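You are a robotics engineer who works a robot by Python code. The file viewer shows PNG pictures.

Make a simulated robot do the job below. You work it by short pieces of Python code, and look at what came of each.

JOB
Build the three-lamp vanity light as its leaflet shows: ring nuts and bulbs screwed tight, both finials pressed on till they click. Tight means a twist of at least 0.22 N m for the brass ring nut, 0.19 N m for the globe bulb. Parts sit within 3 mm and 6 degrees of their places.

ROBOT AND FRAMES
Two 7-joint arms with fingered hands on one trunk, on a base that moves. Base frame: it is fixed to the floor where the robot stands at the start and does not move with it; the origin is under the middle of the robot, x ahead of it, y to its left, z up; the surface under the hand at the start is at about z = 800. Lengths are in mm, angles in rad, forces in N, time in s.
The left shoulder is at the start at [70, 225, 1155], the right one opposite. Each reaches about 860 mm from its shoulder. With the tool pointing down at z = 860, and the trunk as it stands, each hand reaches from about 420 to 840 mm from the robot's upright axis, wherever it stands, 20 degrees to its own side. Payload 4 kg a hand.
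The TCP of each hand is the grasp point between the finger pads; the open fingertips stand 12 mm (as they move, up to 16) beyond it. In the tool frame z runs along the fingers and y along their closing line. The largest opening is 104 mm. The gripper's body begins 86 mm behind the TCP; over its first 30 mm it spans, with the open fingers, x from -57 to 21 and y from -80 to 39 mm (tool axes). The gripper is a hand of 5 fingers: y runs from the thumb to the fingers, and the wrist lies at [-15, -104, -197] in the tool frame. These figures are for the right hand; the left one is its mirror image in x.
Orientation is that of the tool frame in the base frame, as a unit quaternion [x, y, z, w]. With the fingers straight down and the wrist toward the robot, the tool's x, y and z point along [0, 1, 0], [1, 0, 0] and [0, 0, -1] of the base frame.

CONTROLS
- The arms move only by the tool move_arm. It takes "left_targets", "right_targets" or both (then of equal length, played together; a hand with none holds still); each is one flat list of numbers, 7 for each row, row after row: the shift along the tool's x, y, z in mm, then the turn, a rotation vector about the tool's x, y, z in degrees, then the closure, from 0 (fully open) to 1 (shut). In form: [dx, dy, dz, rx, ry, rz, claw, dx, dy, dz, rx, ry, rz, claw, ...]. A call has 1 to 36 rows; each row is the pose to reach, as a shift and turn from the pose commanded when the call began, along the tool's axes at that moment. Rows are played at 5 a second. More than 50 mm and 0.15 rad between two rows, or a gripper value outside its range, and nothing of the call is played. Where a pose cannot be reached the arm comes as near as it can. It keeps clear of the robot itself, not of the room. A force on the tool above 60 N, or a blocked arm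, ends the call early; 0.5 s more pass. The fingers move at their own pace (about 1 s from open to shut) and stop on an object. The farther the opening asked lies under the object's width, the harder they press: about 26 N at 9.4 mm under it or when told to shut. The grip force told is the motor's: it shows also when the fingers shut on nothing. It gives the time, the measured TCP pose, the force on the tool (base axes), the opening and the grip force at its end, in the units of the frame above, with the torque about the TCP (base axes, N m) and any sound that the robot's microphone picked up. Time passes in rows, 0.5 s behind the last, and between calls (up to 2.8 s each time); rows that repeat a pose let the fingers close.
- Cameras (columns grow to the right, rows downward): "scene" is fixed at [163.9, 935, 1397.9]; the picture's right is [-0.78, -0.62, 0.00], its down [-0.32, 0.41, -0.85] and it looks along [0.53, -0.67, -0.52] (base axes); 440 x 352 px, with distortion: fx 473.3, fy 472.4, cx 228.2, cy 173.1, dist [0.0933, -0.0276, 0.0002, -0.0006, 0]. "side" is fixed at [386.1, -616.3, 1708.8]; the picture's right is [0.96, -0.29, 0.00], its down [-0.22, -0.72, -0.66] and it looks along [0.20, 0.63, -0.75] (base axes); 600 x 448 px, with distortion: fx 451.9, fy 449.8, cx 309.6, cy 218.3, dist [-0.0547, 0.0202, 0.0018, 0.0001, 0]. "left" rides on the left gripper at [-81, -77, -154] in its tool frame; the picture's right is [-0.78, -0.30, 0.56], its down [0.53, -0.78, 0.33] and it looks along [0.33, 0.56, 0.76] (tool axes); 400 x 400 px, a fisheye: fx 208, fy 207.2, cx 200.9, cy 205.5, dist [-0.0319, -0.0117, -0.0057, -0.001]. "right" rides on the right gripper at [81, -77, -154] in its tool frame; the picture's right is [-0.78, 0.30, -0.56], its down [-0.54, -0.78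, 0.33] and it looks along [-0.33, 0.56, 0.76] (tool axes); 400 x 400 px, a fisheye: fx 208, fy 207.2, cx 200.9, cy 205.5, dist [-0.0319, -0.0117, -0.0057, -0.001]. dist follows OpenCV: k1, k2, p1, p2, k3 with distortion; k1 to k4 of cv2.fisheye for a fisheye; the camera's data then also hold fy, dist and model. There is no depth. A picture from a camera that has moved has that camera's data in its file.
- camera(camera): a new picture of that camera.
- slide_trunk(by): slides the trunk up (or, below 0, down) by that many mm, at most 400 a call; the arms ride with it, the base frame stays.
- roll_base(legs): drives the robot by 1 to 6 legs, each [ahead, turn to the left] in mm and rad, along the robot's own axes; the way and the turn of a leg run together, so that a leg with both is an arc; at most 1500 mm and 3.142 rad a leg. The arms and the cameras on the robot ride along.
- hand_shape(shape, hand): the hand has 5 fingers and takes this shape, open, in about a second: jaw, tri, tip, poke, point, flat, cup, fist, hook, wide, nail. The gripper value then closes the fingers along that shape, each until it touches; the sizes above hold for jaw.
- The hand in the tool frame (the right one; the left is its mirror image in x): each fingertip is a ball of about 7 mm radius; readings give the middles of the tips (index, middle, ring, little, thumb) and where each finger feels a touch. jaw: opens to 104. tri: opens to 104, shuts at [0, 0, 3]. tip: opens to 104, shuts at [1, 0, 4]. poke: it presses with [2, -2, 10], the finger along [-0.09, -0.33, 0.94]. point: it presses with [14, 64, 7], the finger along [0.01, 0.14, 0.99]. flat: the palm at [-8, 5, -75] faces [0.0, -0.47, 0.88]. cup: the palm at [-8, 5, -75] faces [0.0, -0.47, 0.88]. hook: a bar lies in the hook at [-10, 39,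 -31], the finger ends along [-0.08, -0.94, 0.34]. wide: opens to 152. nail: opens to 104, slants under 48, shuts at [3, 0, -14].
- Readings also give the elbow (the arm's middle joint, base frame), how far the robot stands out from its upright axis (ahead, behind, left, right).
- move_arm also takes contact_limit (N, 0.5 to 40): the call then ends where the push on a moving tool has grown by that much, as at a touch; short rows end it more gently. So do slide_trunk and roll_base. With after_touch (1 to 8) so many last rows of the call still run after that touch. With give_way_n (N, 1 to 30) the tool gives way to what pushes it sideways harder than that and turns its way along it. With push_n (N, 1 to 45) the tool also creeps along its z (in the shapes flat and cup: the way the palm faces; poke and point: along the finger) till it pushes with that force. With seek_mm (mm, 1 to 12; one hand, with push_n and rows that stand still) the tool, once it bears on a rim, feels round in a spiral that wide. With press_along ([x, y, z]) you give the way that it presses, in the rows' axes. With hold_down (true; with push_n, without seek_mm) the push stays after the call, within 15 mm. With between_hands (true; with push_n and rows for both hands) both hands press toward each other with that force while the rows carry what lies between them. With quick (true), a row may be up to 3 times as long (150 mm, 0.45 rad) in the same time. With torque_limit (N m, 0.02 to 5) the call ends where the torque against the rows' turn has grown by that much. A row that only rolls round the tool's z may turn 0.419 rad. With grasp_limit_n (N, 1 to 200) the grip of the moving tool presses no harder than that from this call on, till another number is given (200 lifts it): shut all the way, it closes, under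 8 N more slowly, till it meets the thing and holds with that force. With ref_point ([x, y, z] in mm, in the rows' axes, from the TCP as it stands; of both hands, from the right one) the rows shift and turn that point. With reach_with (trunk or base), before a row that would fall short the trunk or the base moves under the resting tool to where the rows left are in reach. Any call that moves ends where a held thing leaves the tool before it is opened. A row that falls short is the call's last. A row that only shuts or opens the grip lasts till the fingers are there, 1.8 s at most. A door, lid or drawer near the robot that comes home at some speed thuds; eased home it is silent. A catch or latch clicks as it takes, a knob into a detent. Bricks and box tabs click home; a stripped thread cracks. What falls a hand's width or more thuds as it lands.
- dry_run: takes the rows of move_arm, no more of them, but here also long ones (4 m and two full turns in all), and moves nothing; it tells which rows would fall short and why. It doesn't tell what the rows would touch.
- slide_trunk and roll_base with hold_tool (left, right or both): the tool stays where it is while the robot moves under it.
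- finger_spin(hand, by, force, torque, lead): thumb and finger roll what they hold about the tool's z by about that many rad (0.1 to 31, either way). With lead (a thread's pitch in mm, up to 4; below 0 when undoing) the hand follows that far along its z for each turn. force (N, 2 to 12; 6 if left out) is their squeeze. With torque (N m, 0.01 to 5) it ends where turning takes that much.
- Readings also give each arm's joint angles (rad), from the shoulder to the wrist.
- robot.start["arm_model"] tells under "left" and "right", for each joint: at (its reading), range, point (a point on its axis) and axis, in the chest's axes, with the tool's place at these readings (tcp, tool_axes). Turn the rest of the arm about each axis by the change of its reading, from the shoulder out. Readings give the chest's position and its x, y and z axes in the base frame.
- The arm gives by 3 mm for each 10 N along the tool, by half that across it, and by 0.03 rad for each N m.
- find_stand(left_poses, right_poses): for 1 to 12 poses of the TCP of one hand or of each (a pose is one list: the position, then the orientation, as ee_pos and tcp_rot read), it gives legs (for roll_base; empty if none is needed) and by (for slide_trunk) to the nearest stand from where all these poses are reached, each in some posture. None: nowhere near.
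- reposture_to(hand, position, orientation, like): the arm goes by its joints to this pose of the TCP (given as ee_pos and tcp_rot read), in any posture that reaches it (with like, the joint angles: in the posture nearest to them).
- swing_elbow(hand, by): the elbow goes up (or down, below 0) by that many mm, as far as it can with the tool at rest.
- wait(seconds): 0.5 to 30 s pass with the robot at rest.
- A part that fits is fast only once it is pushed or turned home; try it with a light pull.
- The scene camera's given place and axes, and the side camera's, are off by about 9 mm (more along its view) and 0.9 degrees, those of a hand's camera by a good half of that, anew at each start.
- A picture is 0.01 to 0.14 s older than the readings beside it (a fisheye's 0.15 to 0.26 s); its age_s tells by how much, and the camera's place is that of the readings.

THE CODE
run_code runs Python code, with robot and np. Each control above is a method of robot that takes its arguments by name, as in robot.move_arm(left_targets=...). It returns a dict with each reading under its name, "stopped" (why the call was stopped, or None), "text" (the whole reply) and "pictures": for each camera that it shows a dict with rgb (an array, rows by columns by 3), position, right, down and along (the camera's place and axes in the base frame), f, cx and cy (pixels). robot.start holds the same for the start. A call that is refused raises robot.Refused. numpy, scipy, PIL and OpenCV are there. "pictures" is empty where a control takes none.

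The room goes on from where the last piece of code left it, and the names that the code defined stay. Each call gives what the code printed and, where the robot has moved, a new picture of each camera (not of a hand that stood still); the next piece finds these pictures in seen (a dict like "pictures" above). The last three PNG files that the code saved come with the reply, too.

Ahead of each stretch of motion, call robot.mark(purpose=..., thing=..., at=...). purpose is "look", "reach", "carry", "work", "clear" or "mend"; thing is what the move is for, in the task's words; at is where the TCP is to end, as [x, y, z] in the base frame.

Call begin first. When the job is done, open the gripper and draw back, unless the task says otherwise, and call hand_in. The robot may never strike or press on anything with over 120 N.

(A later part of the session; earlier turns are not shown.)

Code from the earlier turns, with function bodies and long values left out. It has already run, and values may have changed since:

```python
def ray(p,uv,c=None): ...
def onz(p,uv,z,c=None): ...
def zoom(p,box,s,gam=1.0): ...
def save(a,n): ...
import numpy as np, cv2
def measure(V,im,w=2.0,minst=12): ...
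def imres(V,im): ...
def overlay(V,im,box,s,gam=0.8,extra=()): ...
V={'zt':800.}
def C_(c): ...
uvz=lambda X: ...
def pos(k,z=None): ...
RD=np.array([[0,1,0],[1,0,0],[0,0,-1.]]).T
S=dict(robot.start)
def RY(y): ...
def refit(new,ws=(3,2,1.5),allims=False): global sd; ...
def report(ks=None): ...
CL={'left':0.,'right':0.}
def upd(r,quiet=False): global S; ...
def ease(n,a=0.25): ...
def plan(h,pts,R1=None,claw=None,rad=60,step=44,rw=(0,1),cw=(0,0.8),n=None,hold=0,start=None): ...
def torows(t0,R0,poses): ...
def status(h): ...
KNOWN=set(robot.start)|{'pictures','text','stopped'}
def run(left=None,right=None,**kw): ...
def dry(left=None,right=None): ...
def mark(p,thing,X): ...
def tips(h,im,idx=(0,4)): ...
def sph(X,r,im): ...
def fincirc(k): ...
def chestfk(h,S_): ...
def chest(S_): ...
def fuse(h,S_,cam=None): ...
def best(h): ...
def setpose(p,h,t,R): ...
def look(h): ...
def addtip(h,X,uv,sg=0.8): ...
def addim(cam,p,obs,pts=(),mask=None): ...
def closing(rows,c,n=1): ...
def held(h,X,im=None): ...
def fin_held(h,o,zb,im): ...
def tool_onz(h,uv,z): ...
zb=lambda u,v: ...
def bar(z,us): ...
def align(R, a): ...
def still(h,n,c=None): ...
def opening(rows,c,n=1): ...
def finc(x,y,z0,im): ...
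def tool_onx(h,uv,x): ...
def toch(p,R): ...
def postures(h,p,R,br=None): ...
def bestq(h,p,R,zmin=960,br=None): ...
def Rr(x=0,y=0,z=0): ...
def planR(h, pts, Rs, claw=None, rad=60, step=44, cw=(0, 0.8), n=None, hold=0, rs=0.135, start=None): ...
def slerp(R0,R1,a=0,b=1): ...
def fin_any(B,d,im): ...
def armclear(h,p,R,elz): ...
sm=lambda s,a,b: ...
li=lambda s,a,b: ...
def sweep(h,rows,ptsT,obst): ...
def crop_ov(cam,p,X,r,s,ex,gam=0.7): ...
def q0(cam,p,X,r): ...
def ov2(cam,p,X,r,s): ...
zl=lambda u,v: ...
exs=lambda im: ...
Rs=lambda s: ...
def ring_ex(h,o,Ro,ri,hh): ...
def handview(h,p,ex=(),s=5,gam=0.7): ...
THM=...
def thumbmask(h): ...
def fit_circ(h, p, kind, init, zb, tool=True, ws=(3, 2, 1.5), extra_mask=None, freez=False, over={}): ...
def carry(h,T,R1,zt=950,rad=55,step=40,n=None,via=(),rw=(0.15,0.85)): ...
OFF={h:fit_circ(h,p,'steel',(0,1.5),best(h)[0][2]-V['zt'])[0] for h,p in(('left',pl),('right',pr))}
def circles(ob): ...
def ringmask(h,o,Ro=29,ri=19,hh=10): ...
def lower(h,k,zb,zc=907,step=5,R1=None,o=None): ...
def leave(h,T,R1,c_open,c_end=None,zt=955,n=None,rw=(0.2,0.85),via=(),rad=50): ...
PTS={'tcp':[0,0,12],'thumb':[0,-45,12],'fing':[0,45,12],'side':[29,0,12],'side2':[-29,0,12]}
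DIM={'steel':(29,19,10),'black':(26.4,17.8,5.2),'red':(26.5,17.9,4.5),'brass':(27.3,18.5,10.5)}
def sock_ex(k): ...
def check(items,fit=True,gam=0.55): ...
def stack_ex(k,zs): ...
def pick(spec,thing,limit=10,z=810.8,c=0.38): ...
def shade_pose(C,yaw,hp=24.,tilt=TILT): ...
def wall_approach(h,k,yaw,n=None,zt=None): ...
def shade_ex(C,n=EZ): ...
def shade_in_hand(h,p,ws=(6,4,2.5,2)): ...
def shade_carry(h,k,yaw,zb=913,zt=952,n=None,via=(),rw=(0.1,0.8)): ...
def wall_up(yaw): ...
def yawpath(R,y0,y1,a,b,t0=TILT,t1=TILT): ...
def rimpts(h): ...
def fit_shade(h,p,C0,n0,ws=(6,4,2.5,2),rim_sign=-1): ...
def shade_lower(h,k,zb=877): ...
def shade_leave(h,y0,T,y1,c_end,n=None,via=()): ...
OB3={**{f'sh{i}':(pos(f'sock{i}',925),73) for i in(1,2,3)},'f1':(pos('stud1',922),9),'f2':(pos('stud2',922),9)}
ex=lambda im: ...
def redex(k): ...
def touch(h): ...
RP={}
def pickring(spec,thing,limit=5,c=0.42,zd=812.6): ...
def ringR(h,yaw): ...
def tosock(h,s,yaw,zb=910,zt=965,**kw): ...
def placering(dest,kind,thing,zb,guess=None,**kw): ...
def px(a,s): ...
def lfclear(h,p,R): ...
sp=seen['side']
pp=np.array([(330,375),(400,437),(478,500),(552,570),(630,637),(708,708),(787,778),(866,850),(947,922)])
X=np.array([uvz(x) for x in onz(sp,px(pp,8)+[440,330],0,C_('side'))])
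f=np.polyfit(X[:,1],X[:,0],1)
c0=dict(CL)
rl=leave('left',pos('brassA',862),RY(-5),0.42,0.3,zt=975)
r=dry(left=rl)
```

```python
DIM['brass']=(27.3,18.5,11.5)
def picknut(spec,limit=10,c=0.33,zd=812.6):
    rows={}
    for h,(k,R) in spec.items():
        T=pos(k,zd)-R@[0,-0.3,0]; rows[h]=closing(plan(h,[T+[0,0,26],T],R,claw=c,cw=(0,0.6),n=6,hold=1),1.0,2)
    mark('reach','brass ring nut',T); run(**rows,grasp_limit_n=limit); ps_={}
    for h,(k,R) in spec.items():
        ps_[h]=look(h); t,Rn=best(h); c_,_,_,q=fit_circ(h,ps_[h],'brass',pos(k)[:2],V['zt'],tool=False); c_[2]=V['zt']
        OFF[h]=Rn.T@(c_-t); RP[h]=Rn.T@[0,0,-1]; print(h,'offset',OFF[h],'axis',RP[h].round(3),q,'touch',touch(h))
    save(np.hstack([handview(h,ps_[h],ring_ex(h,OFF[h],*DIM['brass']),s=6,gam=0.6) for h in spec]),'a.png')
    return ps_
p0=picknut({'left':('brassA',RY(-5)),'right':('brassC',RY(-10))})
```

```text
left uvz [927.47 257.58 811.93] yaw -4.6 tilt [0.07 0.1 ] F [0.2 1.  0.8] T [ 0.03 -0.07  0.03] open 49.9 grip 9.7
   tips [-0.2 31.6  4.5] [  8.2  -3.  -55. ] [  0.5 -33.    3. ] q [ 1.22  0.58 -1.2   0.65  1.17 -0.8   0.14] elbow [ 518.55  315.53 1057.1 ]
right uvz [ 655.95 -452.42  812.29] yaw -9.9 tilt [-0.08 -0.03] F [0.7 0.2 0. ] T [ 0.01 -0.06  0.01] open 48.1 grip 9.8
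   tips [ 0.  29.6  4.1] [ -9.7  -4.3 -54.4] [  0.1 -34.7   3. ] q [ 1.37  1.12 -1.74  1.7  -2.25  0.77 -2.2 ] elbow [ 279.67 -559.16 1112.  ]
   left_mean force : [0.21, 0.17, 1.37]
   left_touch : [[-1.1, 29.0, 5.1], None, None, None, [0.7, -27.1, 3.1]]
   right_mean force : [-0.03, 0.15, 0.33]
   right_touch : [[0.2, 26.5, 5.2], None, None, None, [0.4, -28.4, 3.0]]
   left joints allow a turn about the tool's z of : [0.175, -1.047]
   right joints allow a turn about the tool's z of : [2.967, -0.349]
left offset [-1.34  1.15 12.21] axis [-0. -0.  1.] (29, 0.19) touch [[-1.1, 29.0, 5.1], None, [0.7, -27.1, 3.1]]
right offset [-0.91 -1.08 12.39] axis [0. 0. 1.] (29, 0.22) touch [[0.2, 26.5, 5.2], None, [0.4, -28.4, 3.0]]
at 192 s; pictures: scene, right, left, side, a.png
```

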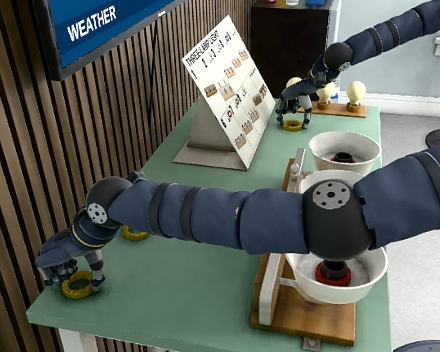

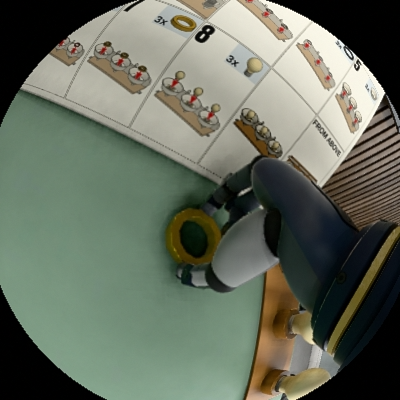

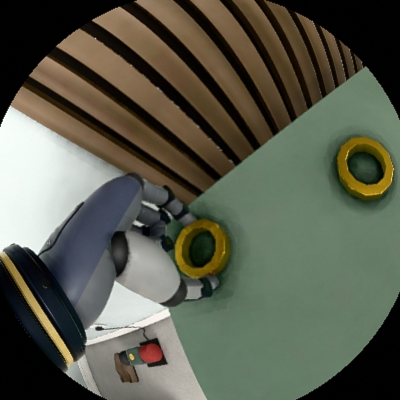

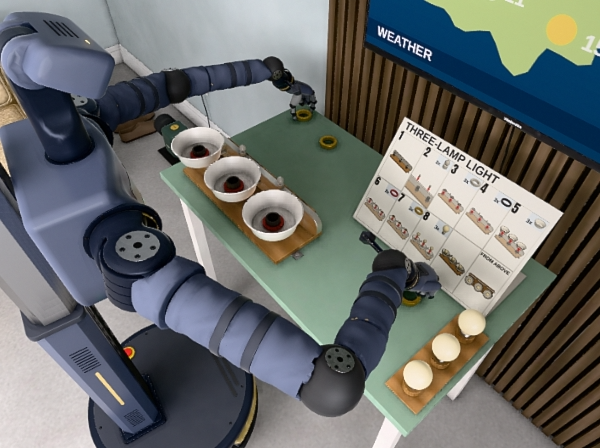

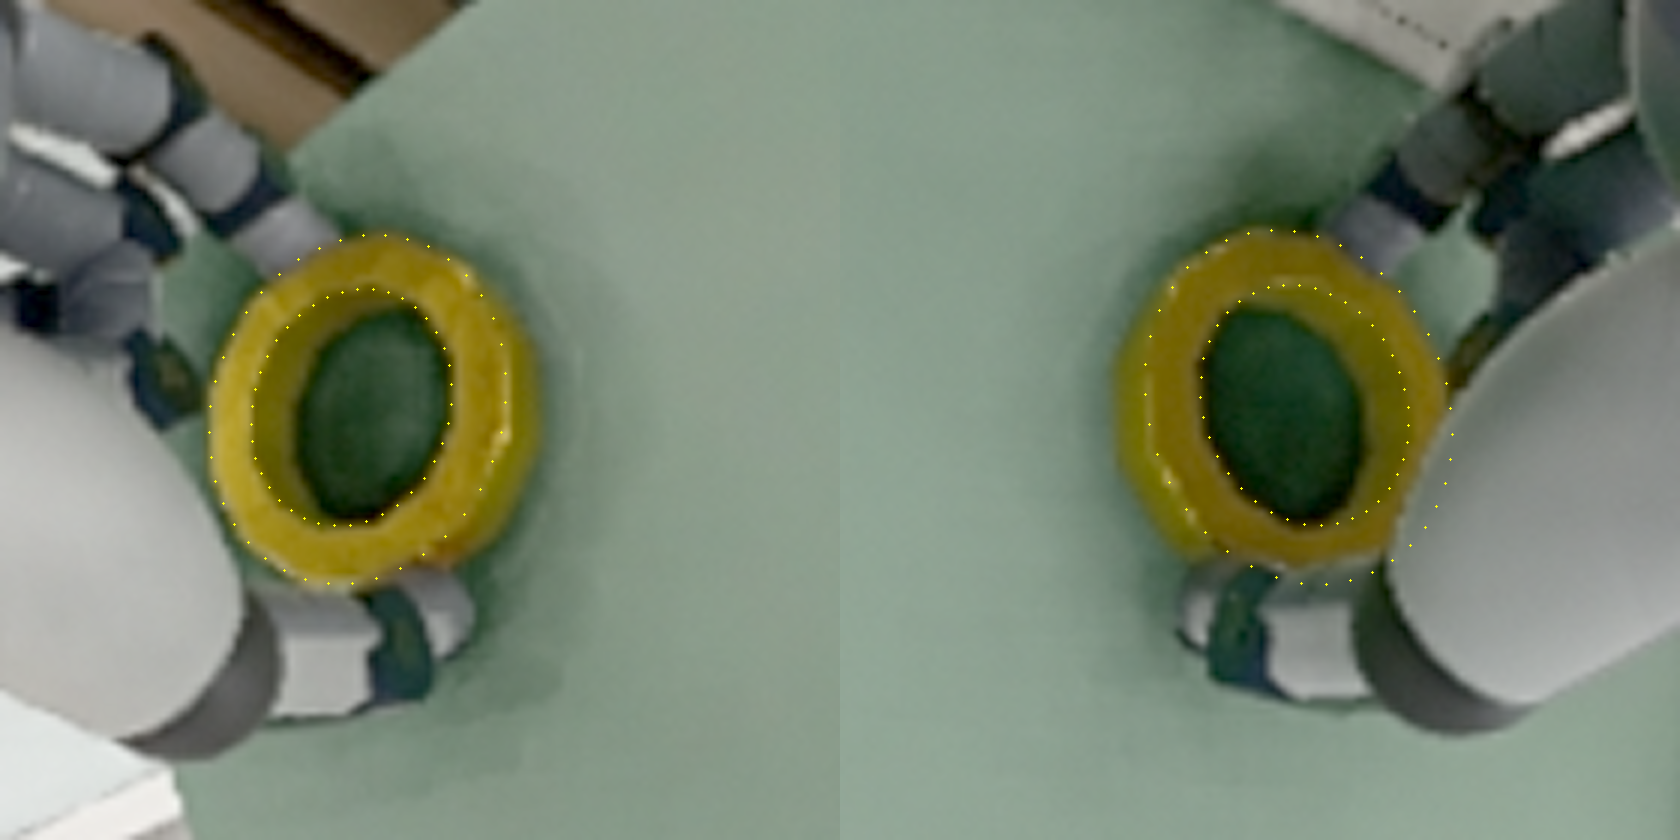

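```python
dest={'left':('sock1',-64),'right':('sock3',32)}; rows={}
for h in dest: rows[h],T=tosock(h,*dest[h],zb=911,zt=968)
r=dry(**rows)
def tiltscan(h,p,kind='brass'):
    out=[]
    for a in(-8,-4,-2,0,2,4,8):
        R=RD@Rr(0,a,0); t=np.array([0,0,-4.])-R@[0,0,4]; pp=setpose(p,h,t,R)
        c,V2,im,q=fit_circ(h,pp,kind,(RD@OFF[h])[:2],-OFF[h][2],tool=False,ws=(2,1.5)); rr=imres(V2,im)*0.5
        out.append((a,(R.T@(c-t)).round(1).tolist(),q,round(float(np.mean(np.minimum(np.abs(rr),0.8))),3)))
    for o in out: print('   ',o)
if 'every row is in reach' in r['text']:
    mark('carry','brass ring nut',T); run(**rows)
    p1={h:look(h) for h in dest}
    for h in dest:
        o,_,_,q=fit_circ(h,p1[h],'brass',OFF[h],OFF[h][2]); t,R=best(h); print(h,'refit',o,q,'ring',uvz(t+R@o),'touch',touch(h)); tiltscan(h,p1[h])
    save(np.hstack([handview(h,p1[h],ring_ex(h,OFF[h],*DIM['brass']),s=6,gam=0.6) for h in dest]),'a.png')
```

```text
DRY every row is in reach
left fingertips at the last pose, as now bent (base frame): [[401.0, 391.0, 919.0], [380.0, 421.0, 978.0], [387.0, 436.0, 985.0], [395.0, 444.0, 991.0], [352.0, 433.0, 920.0]]
right fingertips at the last pose, as now bent (base frame): [[533.0, 124.0, 919.0], [522.0, 91.0, 978.0], [533.0, 79.0, 986.0], [542.0, 72.0, 992.0], [498.0, 71.0, 920.0]]
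left uvz [511.44 223.47 923.9 ] yaw -64.1 tilt [-0.05 -0.02] F [-0.3  0.5 -0.7] T [ 0.02  0.   -0.04] open 49.4 grip 9.5
   tips [-0.9 31.7  3.8] [  9.   -1.5 -58. ] [  0.5 -33.    3. ] q [ 1.04  1.74 -1.21  2.34  1.82 -0.8  -0.5 ] elbow [ 245.05  520.52 1175.3 ]
right uvz [ 512.14 -120.58  923.08] yaw 31.9 tilt [ 0.05 -0.02] F [ 0.6 -0.6 -0.8] T [ 0.02 -0.01  0.03] open 47.7 grip 10.0
   tips [ 0.  29.6  4.1] [ -9.3  -2.  -58.5] [ -1.6 -34.8   3.3] q [ 1.55  0.73 -1.68  2.38 -2.23  1.15 -2.05] elbow [ 388.46 -495.26 1145.2 ]
   left_touch : [[-1.0, 27.8, 3.9], None, None, None, [1.5, -27.1, 3.8]]
   right_touch : [[0.4, 25.5, 4.0], None, None, None, [-0.6, -28.7, 3.2]]
   left joints allow a turn about the tool's z of : [3.316, -0.349]
   right joints allow a turn about the tool's z of : [5.411, -0.524]
left refit [-1.41  0.87 12.21] (29, 0.25) ring [510.3  222.18 911.82] touch [[-1.0, 27.8, 3.9], None, [1.5, -27.1, 3.8]]
    (-8, [0.1, 0.7, 12.3], (22, 0.57), 0.503)
    (-4, [-0.7, 0.7, 12.3], (29, 0.35), 0.432)
    (-2, [-1.0, 0.9, 12.3], (29, 0.3), 0.366)
    (0, [-1.4, 0.9, 12.2], (29, 0.24), 0.326)
    (2, [-1.9, 0.7, 12.2], (29, 0.22), 0.353)
    (4, [-2.5, 0.6, 12.1], (27, 0.31), 0.354)
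    (8, [-3.4, 0.5, 11.8], (23, 0.37), 0.477)
right refit [-0.96 -1.22 12.39] (26, 0.21) ring [ 511.6  -121.59  910.69] touch [[0.4, 25.5, 4.0], None, [-0.6, -28.7, 3.2]]
    (-8, [1.1, -1.6, 12.3], (23, 0.43), 0.437)
    (-4, [0.1, -1.3, 12.4], (25, 0.35), 0.399)
    (-2, [-0.6, -1.3, 12.4], (27, 0.49), 0.433)
    (0, [-1.0, -1.2, 12.4], (26, 0.21), 0.332)
    (2, [-1.4, -1.2, 12.3], (25, 0.32), 0.381)
    (4, [-1.7, -1.3, 12.3], (24, 0.5), 0.426)
    (8, [-2.3, -1.3, 12.2], (20, 0.67), 0.54)
at 196 s; pictures: scene, right, left, side, a.png
```

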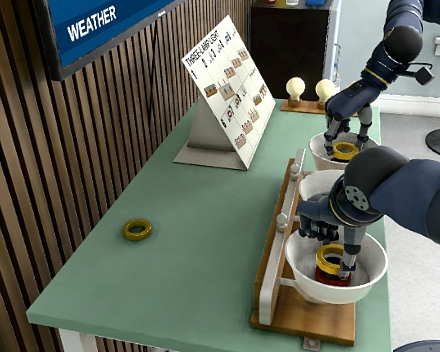

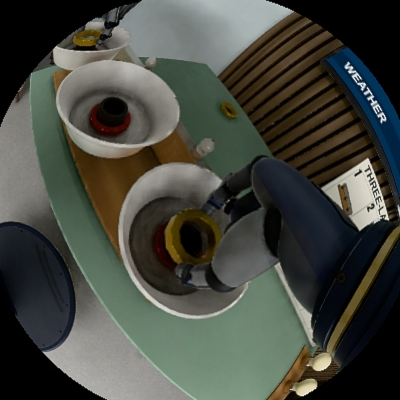

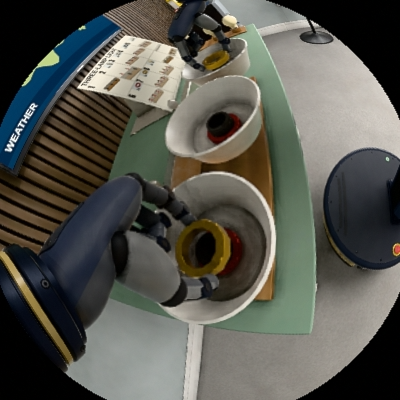

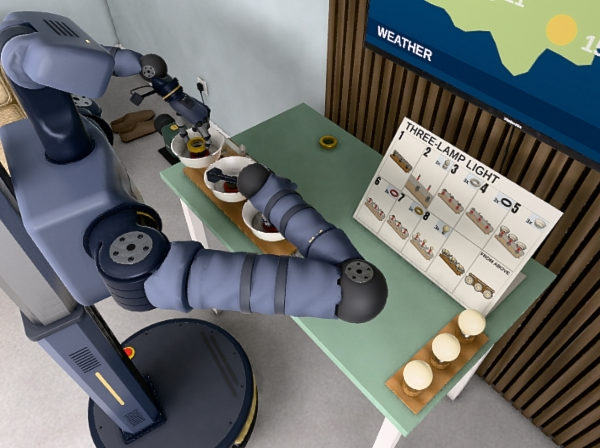

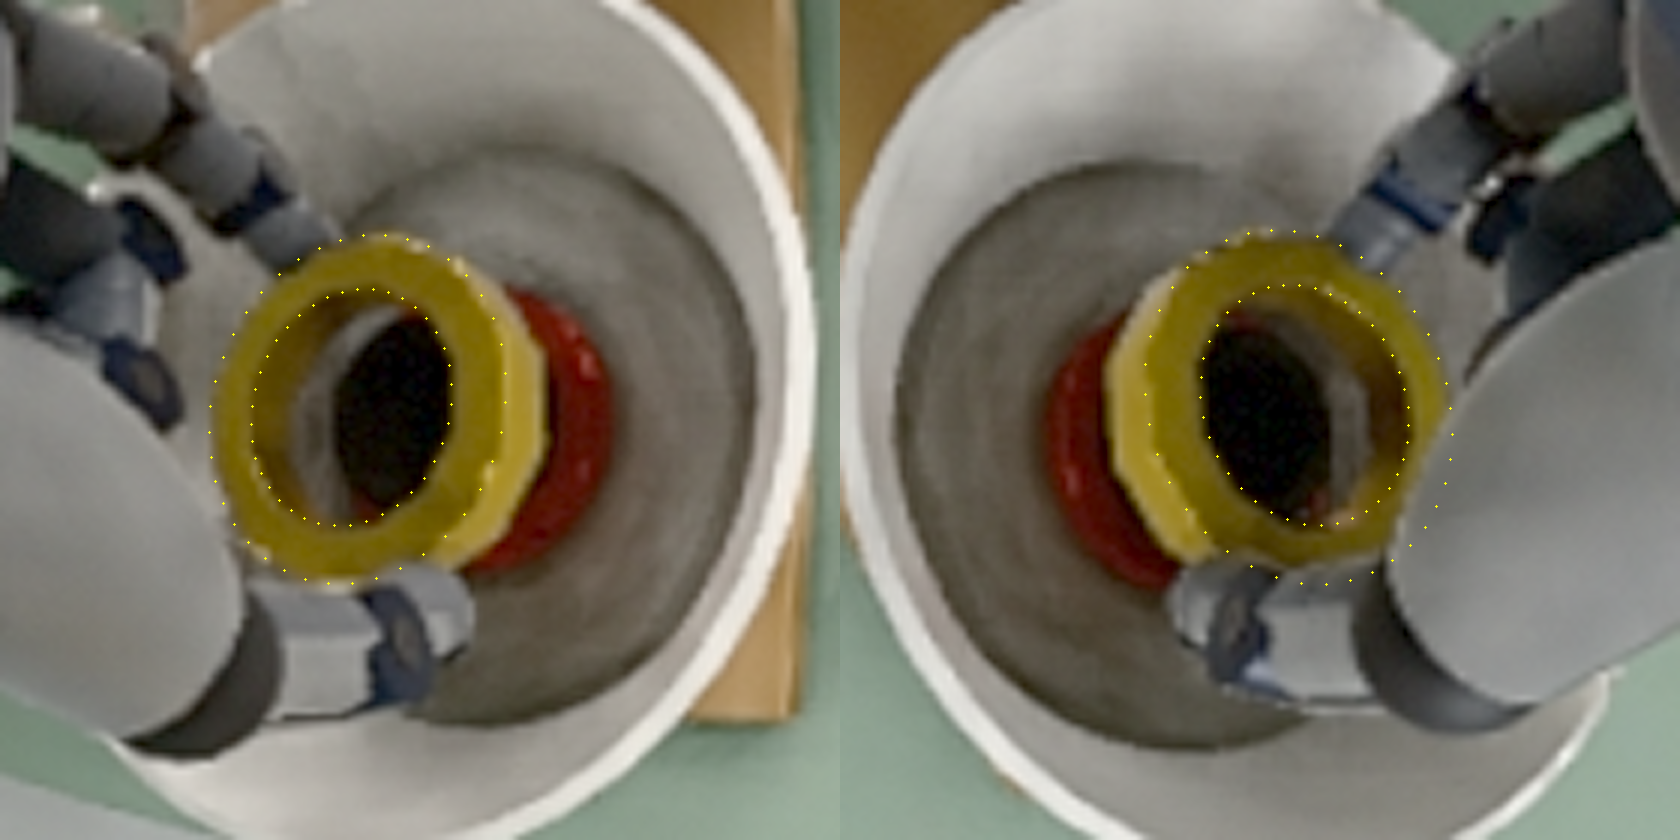

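```python
h='right'; OFF[h]=np.array([-0.95,-1.15,12.4]); OFF['left']=np.array([-1.4,0.95,12.2])
mark('carry','brass ring nut',pos('sock3',913))
run(right=lower(h,'sock3',889,zc=906.5,step=3,R1=ringR(h,32)),contact_limit=3)
t,R=best(h); print('nut',uvz(t+R@OFF[h]),touch(h))
p2=look(h); tiltscan(h,p2)
save(handview(h,p2,ring_ex(h,OFF[h],*DIM['brass']),s=6,gam=0.6),'a.png')
```

```text
STOPPED: stopped in row 6 (right hand): the force on the tool changed by as much as was asked; the commanded pose now lies on the row's line, as far along as the tool got
right uvz [ 511.6  -119.81  911.45] yaw 31.9 tilt [0.05 0.07] F [ 0.5  0.4 -0.8] T [ 0.05 -0.04 -0.03] open 47.3 grip 9.9
   tips [ 0.  29.6  4.1] [ -9.3  -2.  -58.5] [ -1.6 -34.8   3.3] q [ 1.52  0.73 -1.69  2.37 -2.27  1.15 -2.04] elbow [ 392.83 -495.78 1136.  ]
   left_touch : [[-0.9, 28.6, 4.1], None, None, None, [1.3, -26.9, 3.0]]
   right_touch : [[0.2, 25.0, 3.8], None, None, None, [-0.6, -29.5, 3.7]]
   right joints allow a turn about the tool's z of : [5.411, -0.524]
   stopped in row 6 (right hand) : the force on the tool changed by as much as was asked; the commanded pose now lies on the row's line, as far along as the tool got
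nut [ 511.14 -121.21  899.05] [[0.2, 25.0, 3.8], None, [-0.6, -29.5, 3.7]]
    (-8, [0.6, -1.5, 12.4], (20, 0.37), 0.422)
    (-4, [-0.4, -1.4, 12.4], (22, 0.29), 0.338)
    (-2, [-0.8, -1.3, 12.4], (22, 0.28), 0.357)
    (0, [-1.2, -1.1, 12.4], (23, 0.41), 0.392)
    (2, [-1.8, -1.3, 12.3], (22, 0.3), 0.4)
    (4, [-2.3, -1.4, 12.3], (21, 0.27), 0.37)
    (8, [-2.9, -1.6, 12.1], (19, 0.38), 0.465)
at 198 s; pictures: scene, right, side, a.png
```

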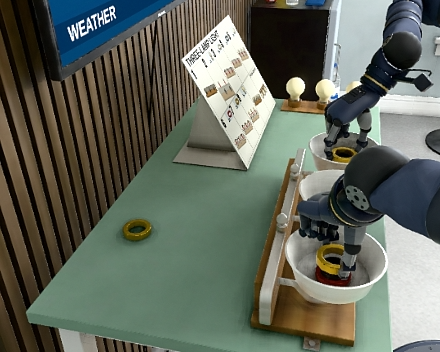

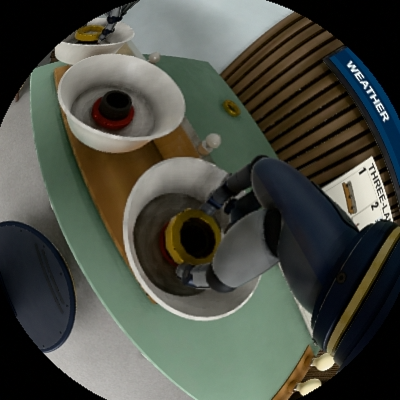

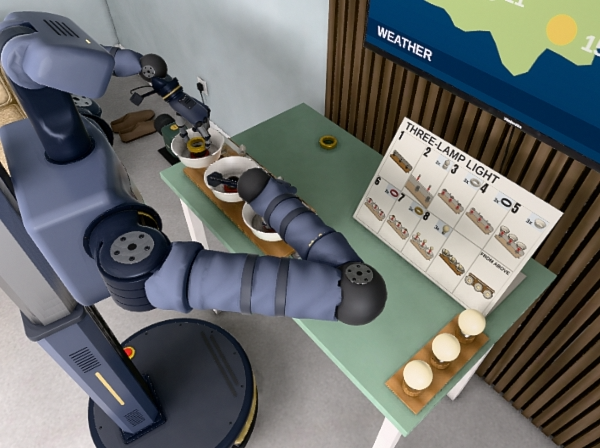

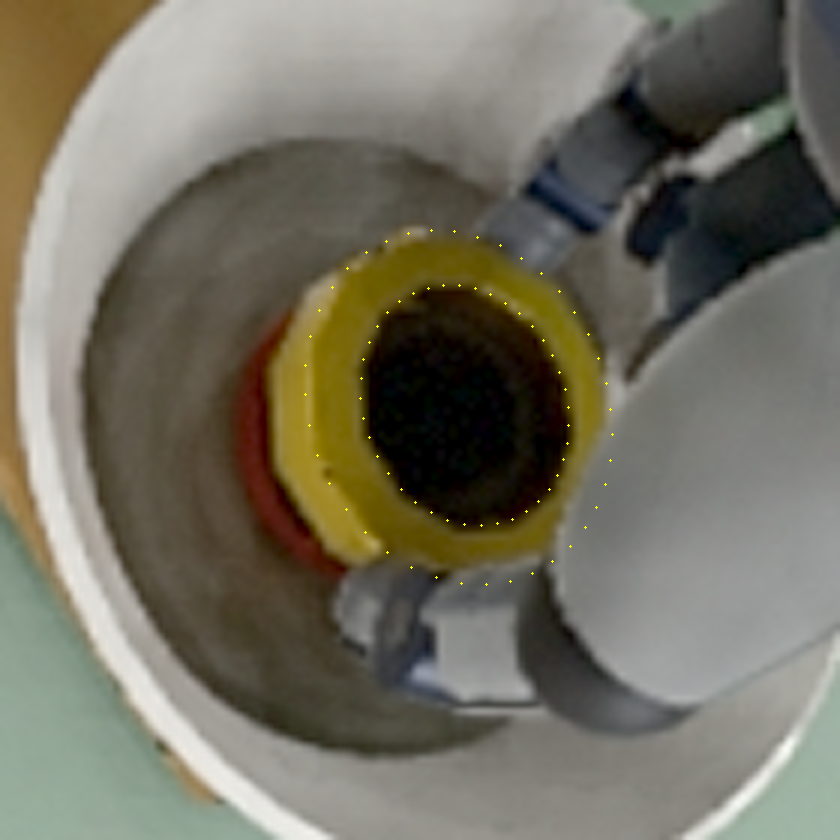

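```python
def nutz(h,p,k,z0,rng=4):
    # height of the nut's underside, with its centre on the socket's axis
    out=[]
    for z in np.arange(z0-rng,z0+rng+0.1,1.0):
        V2=dict(V); V2['zt']=z; V2['brassH.x'],V2['brassH.y']=[float(x) for x in pos(k)[:2]]
        im=dict(id='h',cam=h,p=p,obs=['brassH'],E=[],mask=thumbmask(h) if h in THM else (lambda uv,ob=None:np.zeros(len(uv),bool)))
        measure(V2,im,2.5); rr=imres(V2,im)*0.5; out.append((round(z,1),len(rr),round(float(np.mean(np.minimum(np.abs(rr),1.2))),2)))
    return out
def spin(h,**kw):
    r=upd(robot.finger_spin(hand=h,**kw)); print(r['text'][:700]); status(h)
    for k in r:
        if k not in KNOWN: print('  ',k,':',r[k])
    CL[h]=max(0,1-S[h+'_opening']/104); return r
print(nutz(h,p2,'sock3',899))
mark('work','brass ring nut',pos('sock3',908))
r=spin('right',by=6.3,force=6,torque=0.28,lead=3)
p3=look(h); print(nutz(h,p3,'sock3',896,5))
save(np.hstack([handview(h,p2,(),s=6,gam=0.6),handview(h,p3,(),s=6,gam=0.6)]),'a.png')
```

```text
[(np.float64(895.0), 18, 1.01), (np.float64(896.0), 22, 0.97), (np.float64(897.0), 23, 0.82), (np.float64(898.0), 23, 0.62), (np.float64(899.0), 22, 0.44), (np.float64(900.0), 21, 0.49), (np.float64(901.0), 21, 0.77), (np.float64(902.0), 21, 0.96), (np.float64(903.0), 20, 1.03)]
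clock: 220.3
left_ee_pos: [375.8, 412.9, 924.1]
left_tcp_rot: [0.906, 0.423, -0.001, 0.0]
left_force: [1.4, -0.3, -0.3]
left_wrist_torque: [-0.01, 0.0, -0.02]
left_opening: 48.9
left_grip_force: 10.0
left_shape: tip
left_fingertips: [[0.0, 32.1, 4.1], [9.0, -1.5, -58.0], [24.4, -4.1, -66.6], [36.9, -5.3, -71.3], [0.5, -33.0, 3.0]]
left_touch: [[0.1, 28.2, 4.5], -, -, -, [1.6, -26.6, 3.8]]
left_joint angles: [1.042, 1.744, -1.208, 2.344, 1.819, -0.803, -0.497]
left_elbow: [11.6, 575.2, 1175.3]
right_ee_pos: [514.8, 99.0, 908.1]
right_tcp_rot: [0.293, 0.956, 0.0, 0.0]
right_force: [0.4, 0.3, -0.4]
right_wrist_torque: [0.01, -0.03, 0.0]
right_opening: 59.6
right_grip_force: 0.1
right_shape: tip
right uvz [ 510.76 -119.63  908.31] yaw 31.9 tilt [ 0.07 -0.02] F [ 0.4  0.3 -0.4] T [ 0.01 -0.03  0.  ] open 59.6 grip 0.1
   tips [ 5.1 34.7  4.4] [ -9.2  -3.3 -51.9] [ -6.1 -38.4   3.2] q [ 1.52  0.73 -1.7   2.37 -2.29  1.15 -2.04] elbow [ 391.89 -493.72 1133.2 ]
   left_touch : [[0.1, 28.2, 4.5], None, None, None, [1.6, -26.6, 3.8]]
   fingers rolled : 6.248
   strokes : 11
[(np.float64(891.0), 18, 1.0), (np.float64(892.0), 21, 0.96), (np.float64(893.0), 22, 0.86), (np.float64(894.0), 22, 0.59), (np.float64(895.0), 23, 0.37), (np.float64(896.0), 21, 0.47), (np.float64(897.0), 21, 0.8), (np.float64(898.0), 21, 0.97), (np.float64(899.0), 20, 1.02), (np.float64(900.0), 14, 1.0), (np.float64(901.0), 11, 0.97)]
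at 220 s; pictures: scene, right, side, a.png
```

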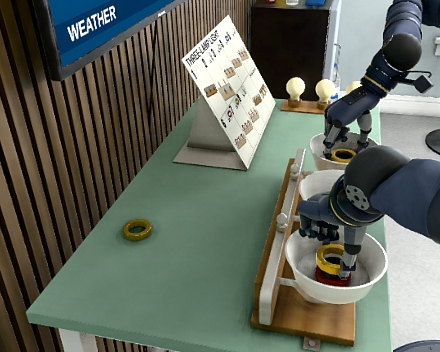

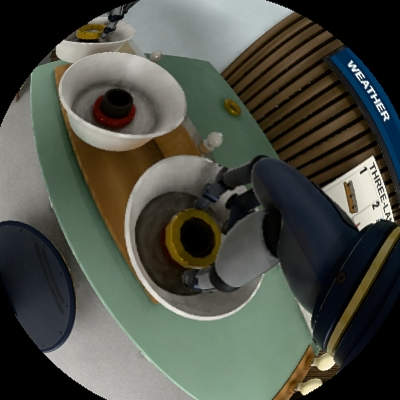

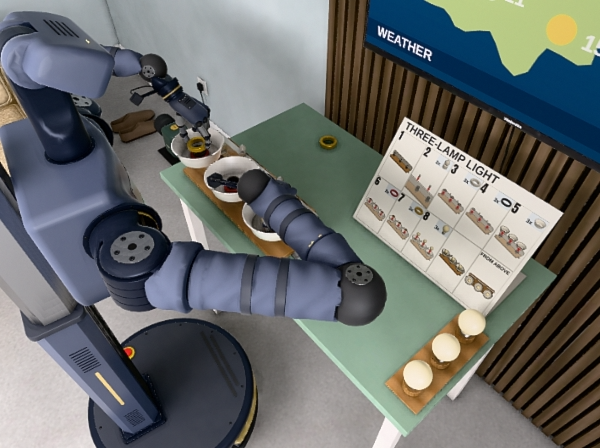

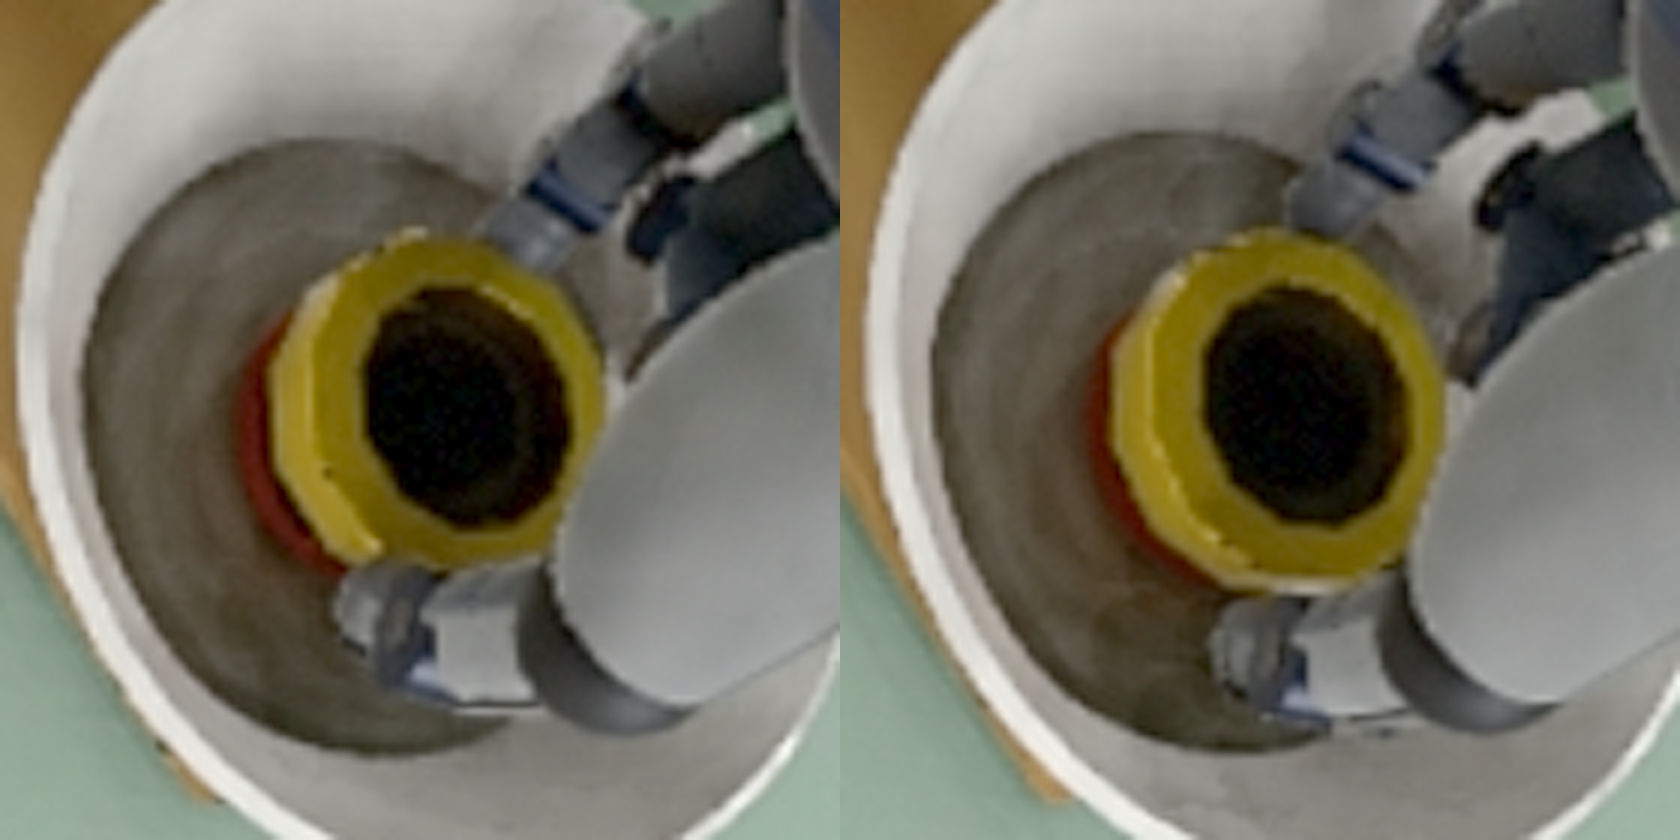

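```python
def spin(h,**kw):
    r=upd(robot.finger_spin(hand=h,**kw)); print('clock',r.get('clock')); status(h)
    for k in r:
        if k not in KNOWN and not k.startswith('left' if h=='right' else 'right'): print('  ',k,':',r[k])
    CL[h]=max(0,1-S[h+'_opening']/104); return r
def nutfit(h,p,k,z0,rng=5):
    o=nutz(h,p,k,z0,rng); e=np.array([x[2] for x in o]); i=int(np.clip(e.argmin(),1,len(e)-2)); d=0.5*(e[i-1]-e[i+1])/(e[i-1]-2*e[i]+e[i+1]); return round(float(o[i][0]+d),1),o[i][1:]
mark('work','brass ring nut',pos('sock3',901))
r=spin('right',by=17,force=6,torque=0.30,lead=3.5)
print(r['text'][-900:])
p4=look(h); print(nutfit(h,p4,'sock3',890))
save(np.hstack([handview(h,p3,(),s=6,gam=0.6),handview(h,p4,(),s=6,gam=0.6)]),'a.png')
```

```text
STOPPED: the twist at the wrist rose to the torque asked for
clock 272.8
right uvz [ 512.   -119.18  901.48] yaw 17.9 tilt [0.13 0.15] F [ 0.7  0.6 -0.3] T [-0.02  0.01 -0.01] open 62.2 grip 0.0
   tips [-0.1 38.4  3.4] [ -8.7  -4.4 -47.5] [ -0.2 -39.1   4.3] q [ 1.47  0.65 -1.68  2.39 -2.39  1.36 -1.76] elbow [ 409.63 -476.78 1120.1 ]
   right_mean force : [0.69, -1.27, 0.28]
   fingers rolled : 10.175
   strokes : 18
208, 2.344, 1.819, -0.803, -0.497]
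left_elbow: [11.6, 575.2, 1175.3]
right_ee_pos: [516.4, 100.1, 901.3]
right_tcp_rot: [0.407, 0.913, 0.002, 0.0]
right_force: [0.7, 0.6, -0.3]
right_mean force: [0.69, -1.27, 0.28]
right_wrist_torque: [-0.02, 0.01, -0.01]
right_opening: 62.2
right_grip_force: 0.0
right_shape: tip
right_fingertips: [[-0.1, 38.4, 3.4], [-8.7, -4.4, -47.5], [-25.1, -6.7, -56.2], [-36.3, -9.3, -62.3], [-0.2, -39.1, 4.3]]
right_joint angles: [1.466, 0.653, -1.679, 2.393, -2.389, 1.36, -1.758]
right_elbow: [568.4, -268.4, 1120.1]
trunk travel left (down, up): [-645.0, 295.0]
robot x, y, heading: [127.2, 33.8, 0.283]
stands out: [446.0, 270.0, 623.0, 475.0]
chest position: [125.2, 31.3, 1150.0]
chest axes: [[0.9614, 0.2752, -0.0002], [-0.2752, 0.9614, -0.0002], [0.0001, 0.0002, 1.0]]
fingers rolled: 10.175
strokes: 18
stopped: the twist at the wrist rose to the torque asked for
(890.5, (21, 0.38))
at 273 s; pictures: scene, right, side, a.png
```

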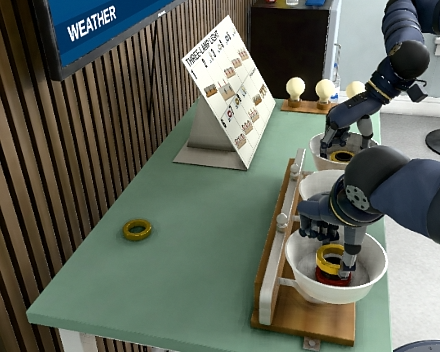

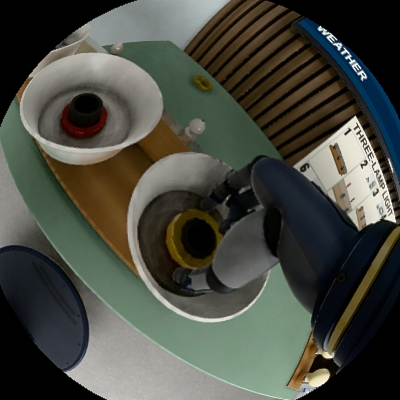

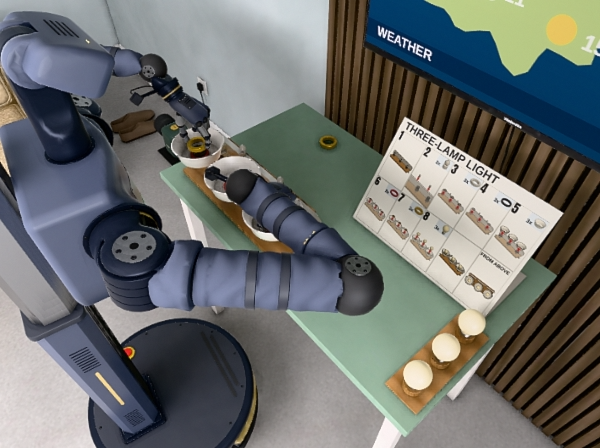

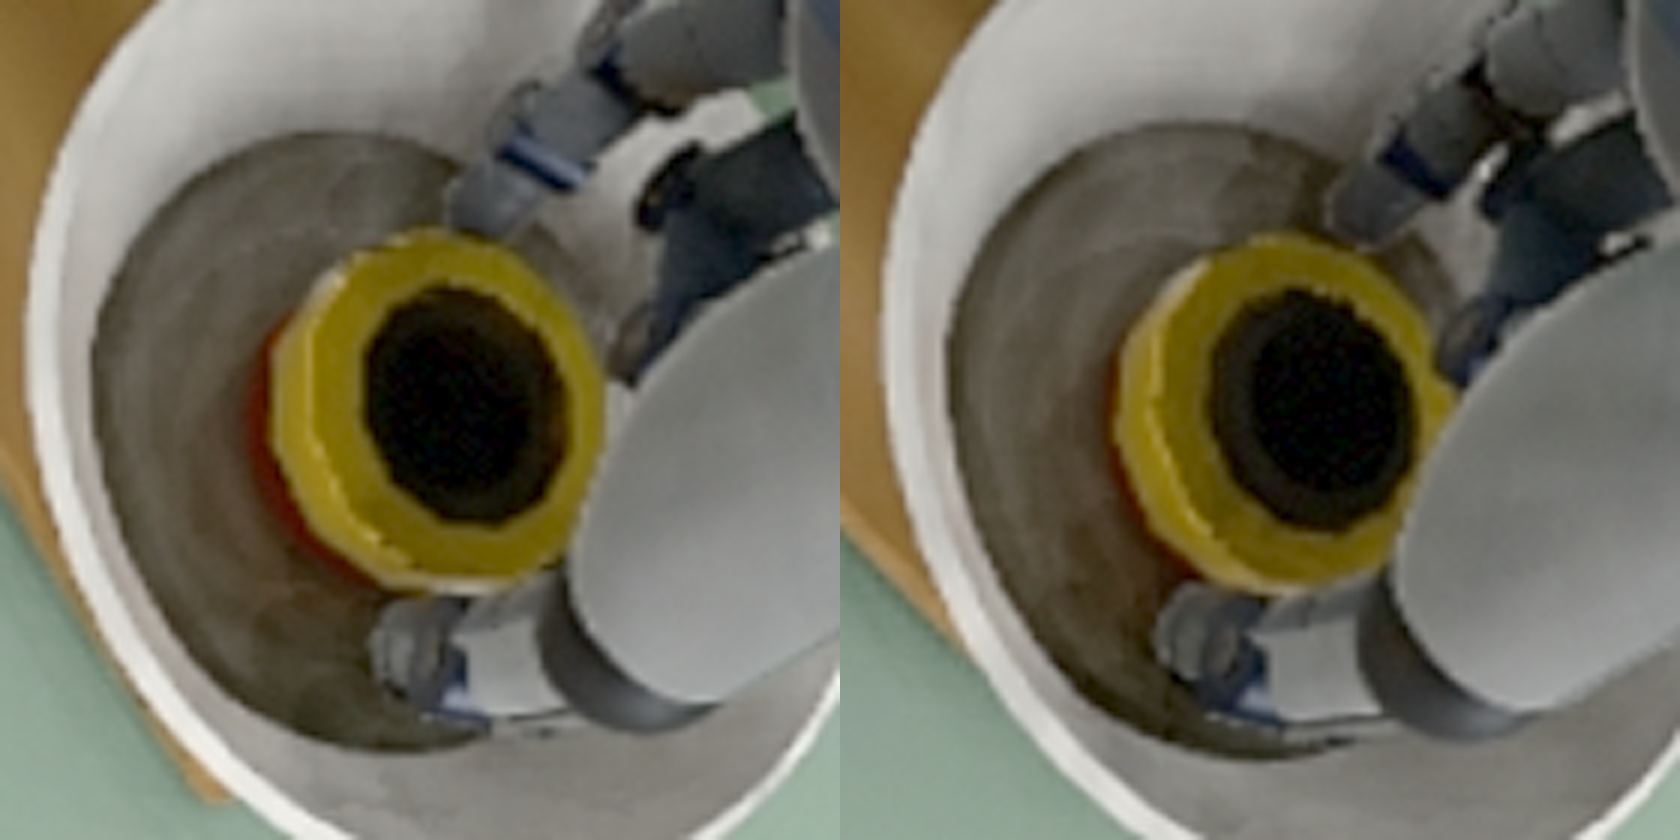

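```python
def setnut(h,k,yaw):
    mark('carry','brass ring nut',pos(k,911))
    r=run(**{h:lower(h,k,895,zc=906.5,step=3,R1=ringR(h,yaw))},contact_limit=3)
    t,R=best(h); c=t+R@OFF[h]; print('nut',uvz(c),'socket',uvz(pos(k))[:2],touch(h)); p=look(h); print(nutfit(h,p,k,c[2]))
    return c,p,r
h='left'; c,p2,r=setnut(h,'sock1',-64)
if c[2]<900.6 and np.linalg.norm((c-pos('sock1'))[:2])<1.6:
    mark('work','brass ring nut',pos('sock1',902))
    r=spin(h,by=21,force=6,torque=0.30,lead=3)
    p4=look(h); print(nutfit(h,p4,'sock1',891))
    save(np.hstack([handview(h,p2,(),s=6,gam=0.6),handview(h,p4,(),s=6,gam=0.6)]),'a.png')
else: save(handview(h,p2,ring_ex(h,OFF[h],*DIM['brass']),s=6,gam=0.6),'a.png')
```

```text
STOPPED: stopped in row 5 (left hand): the force on the tool changed by as much as was asked; the commanded pose now lies on the row's line, as far along as the tool got
left uvz [512.8  220.77 911.43] yaw -64.1 tilt [-0.03 -0.02] F [-0.2 -0.4  0. ] T [-0.01 -0.02 -0.04] open 48.6 grip 10.0
   tips [-0.4 30.7  3.3] [  9.   -1.5 -58. ] [  0.5 -33.    3. ] q [ 1.02  1.72 -1.23  2.34  1.78 -0.77 -0.49] elbow [ 252.24  518.95 1173.6 ]
   left_touch : [[0.2, 27.6, 3.7], None, None, None, [0.0, -29.4, 3.1]]
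   left joints allow a turn about the tool's z of : [3.316, -0.349]
   stopped in row 5 (left hand) : the force on the tool changed by as much as was asked; the commanded pose now lies on the row's line, as far along as the tool got
nut [511.95 219.3  899.23] socket [511.72 219.63] [[0.2, 27.6, 3.7], None, [0.0, -29.4, 3.1]]
(898.3, (23, 0.61))
STOPPED: the grip shut on nothing
clock 382.5
left uvz [512.27 219.51 926.88] yaw 142.9 tilt [2.4 0.8] F [-0.9 -0.6 -0.9] T [-0.01 -0.01  0.01] open 0.0 grip 9.5
   tips [-1.4  3.4  3.9] [  9.6  -1.2 -59.7] [ 0.6 -6.9  3.5] q [ 1.7   0.99 -1.81  2.1   1.9  -1.95 -2.5 ] elbow [ 457.99  425.68 1173.4 ]
   left_mean force : [-0.03, -0.01, 0.09]
   fingers rolled : 18.937
   strokes : 31
(892.8, (24, 0.44))
at 383 s; pictures: scene, left, side, a.png
```

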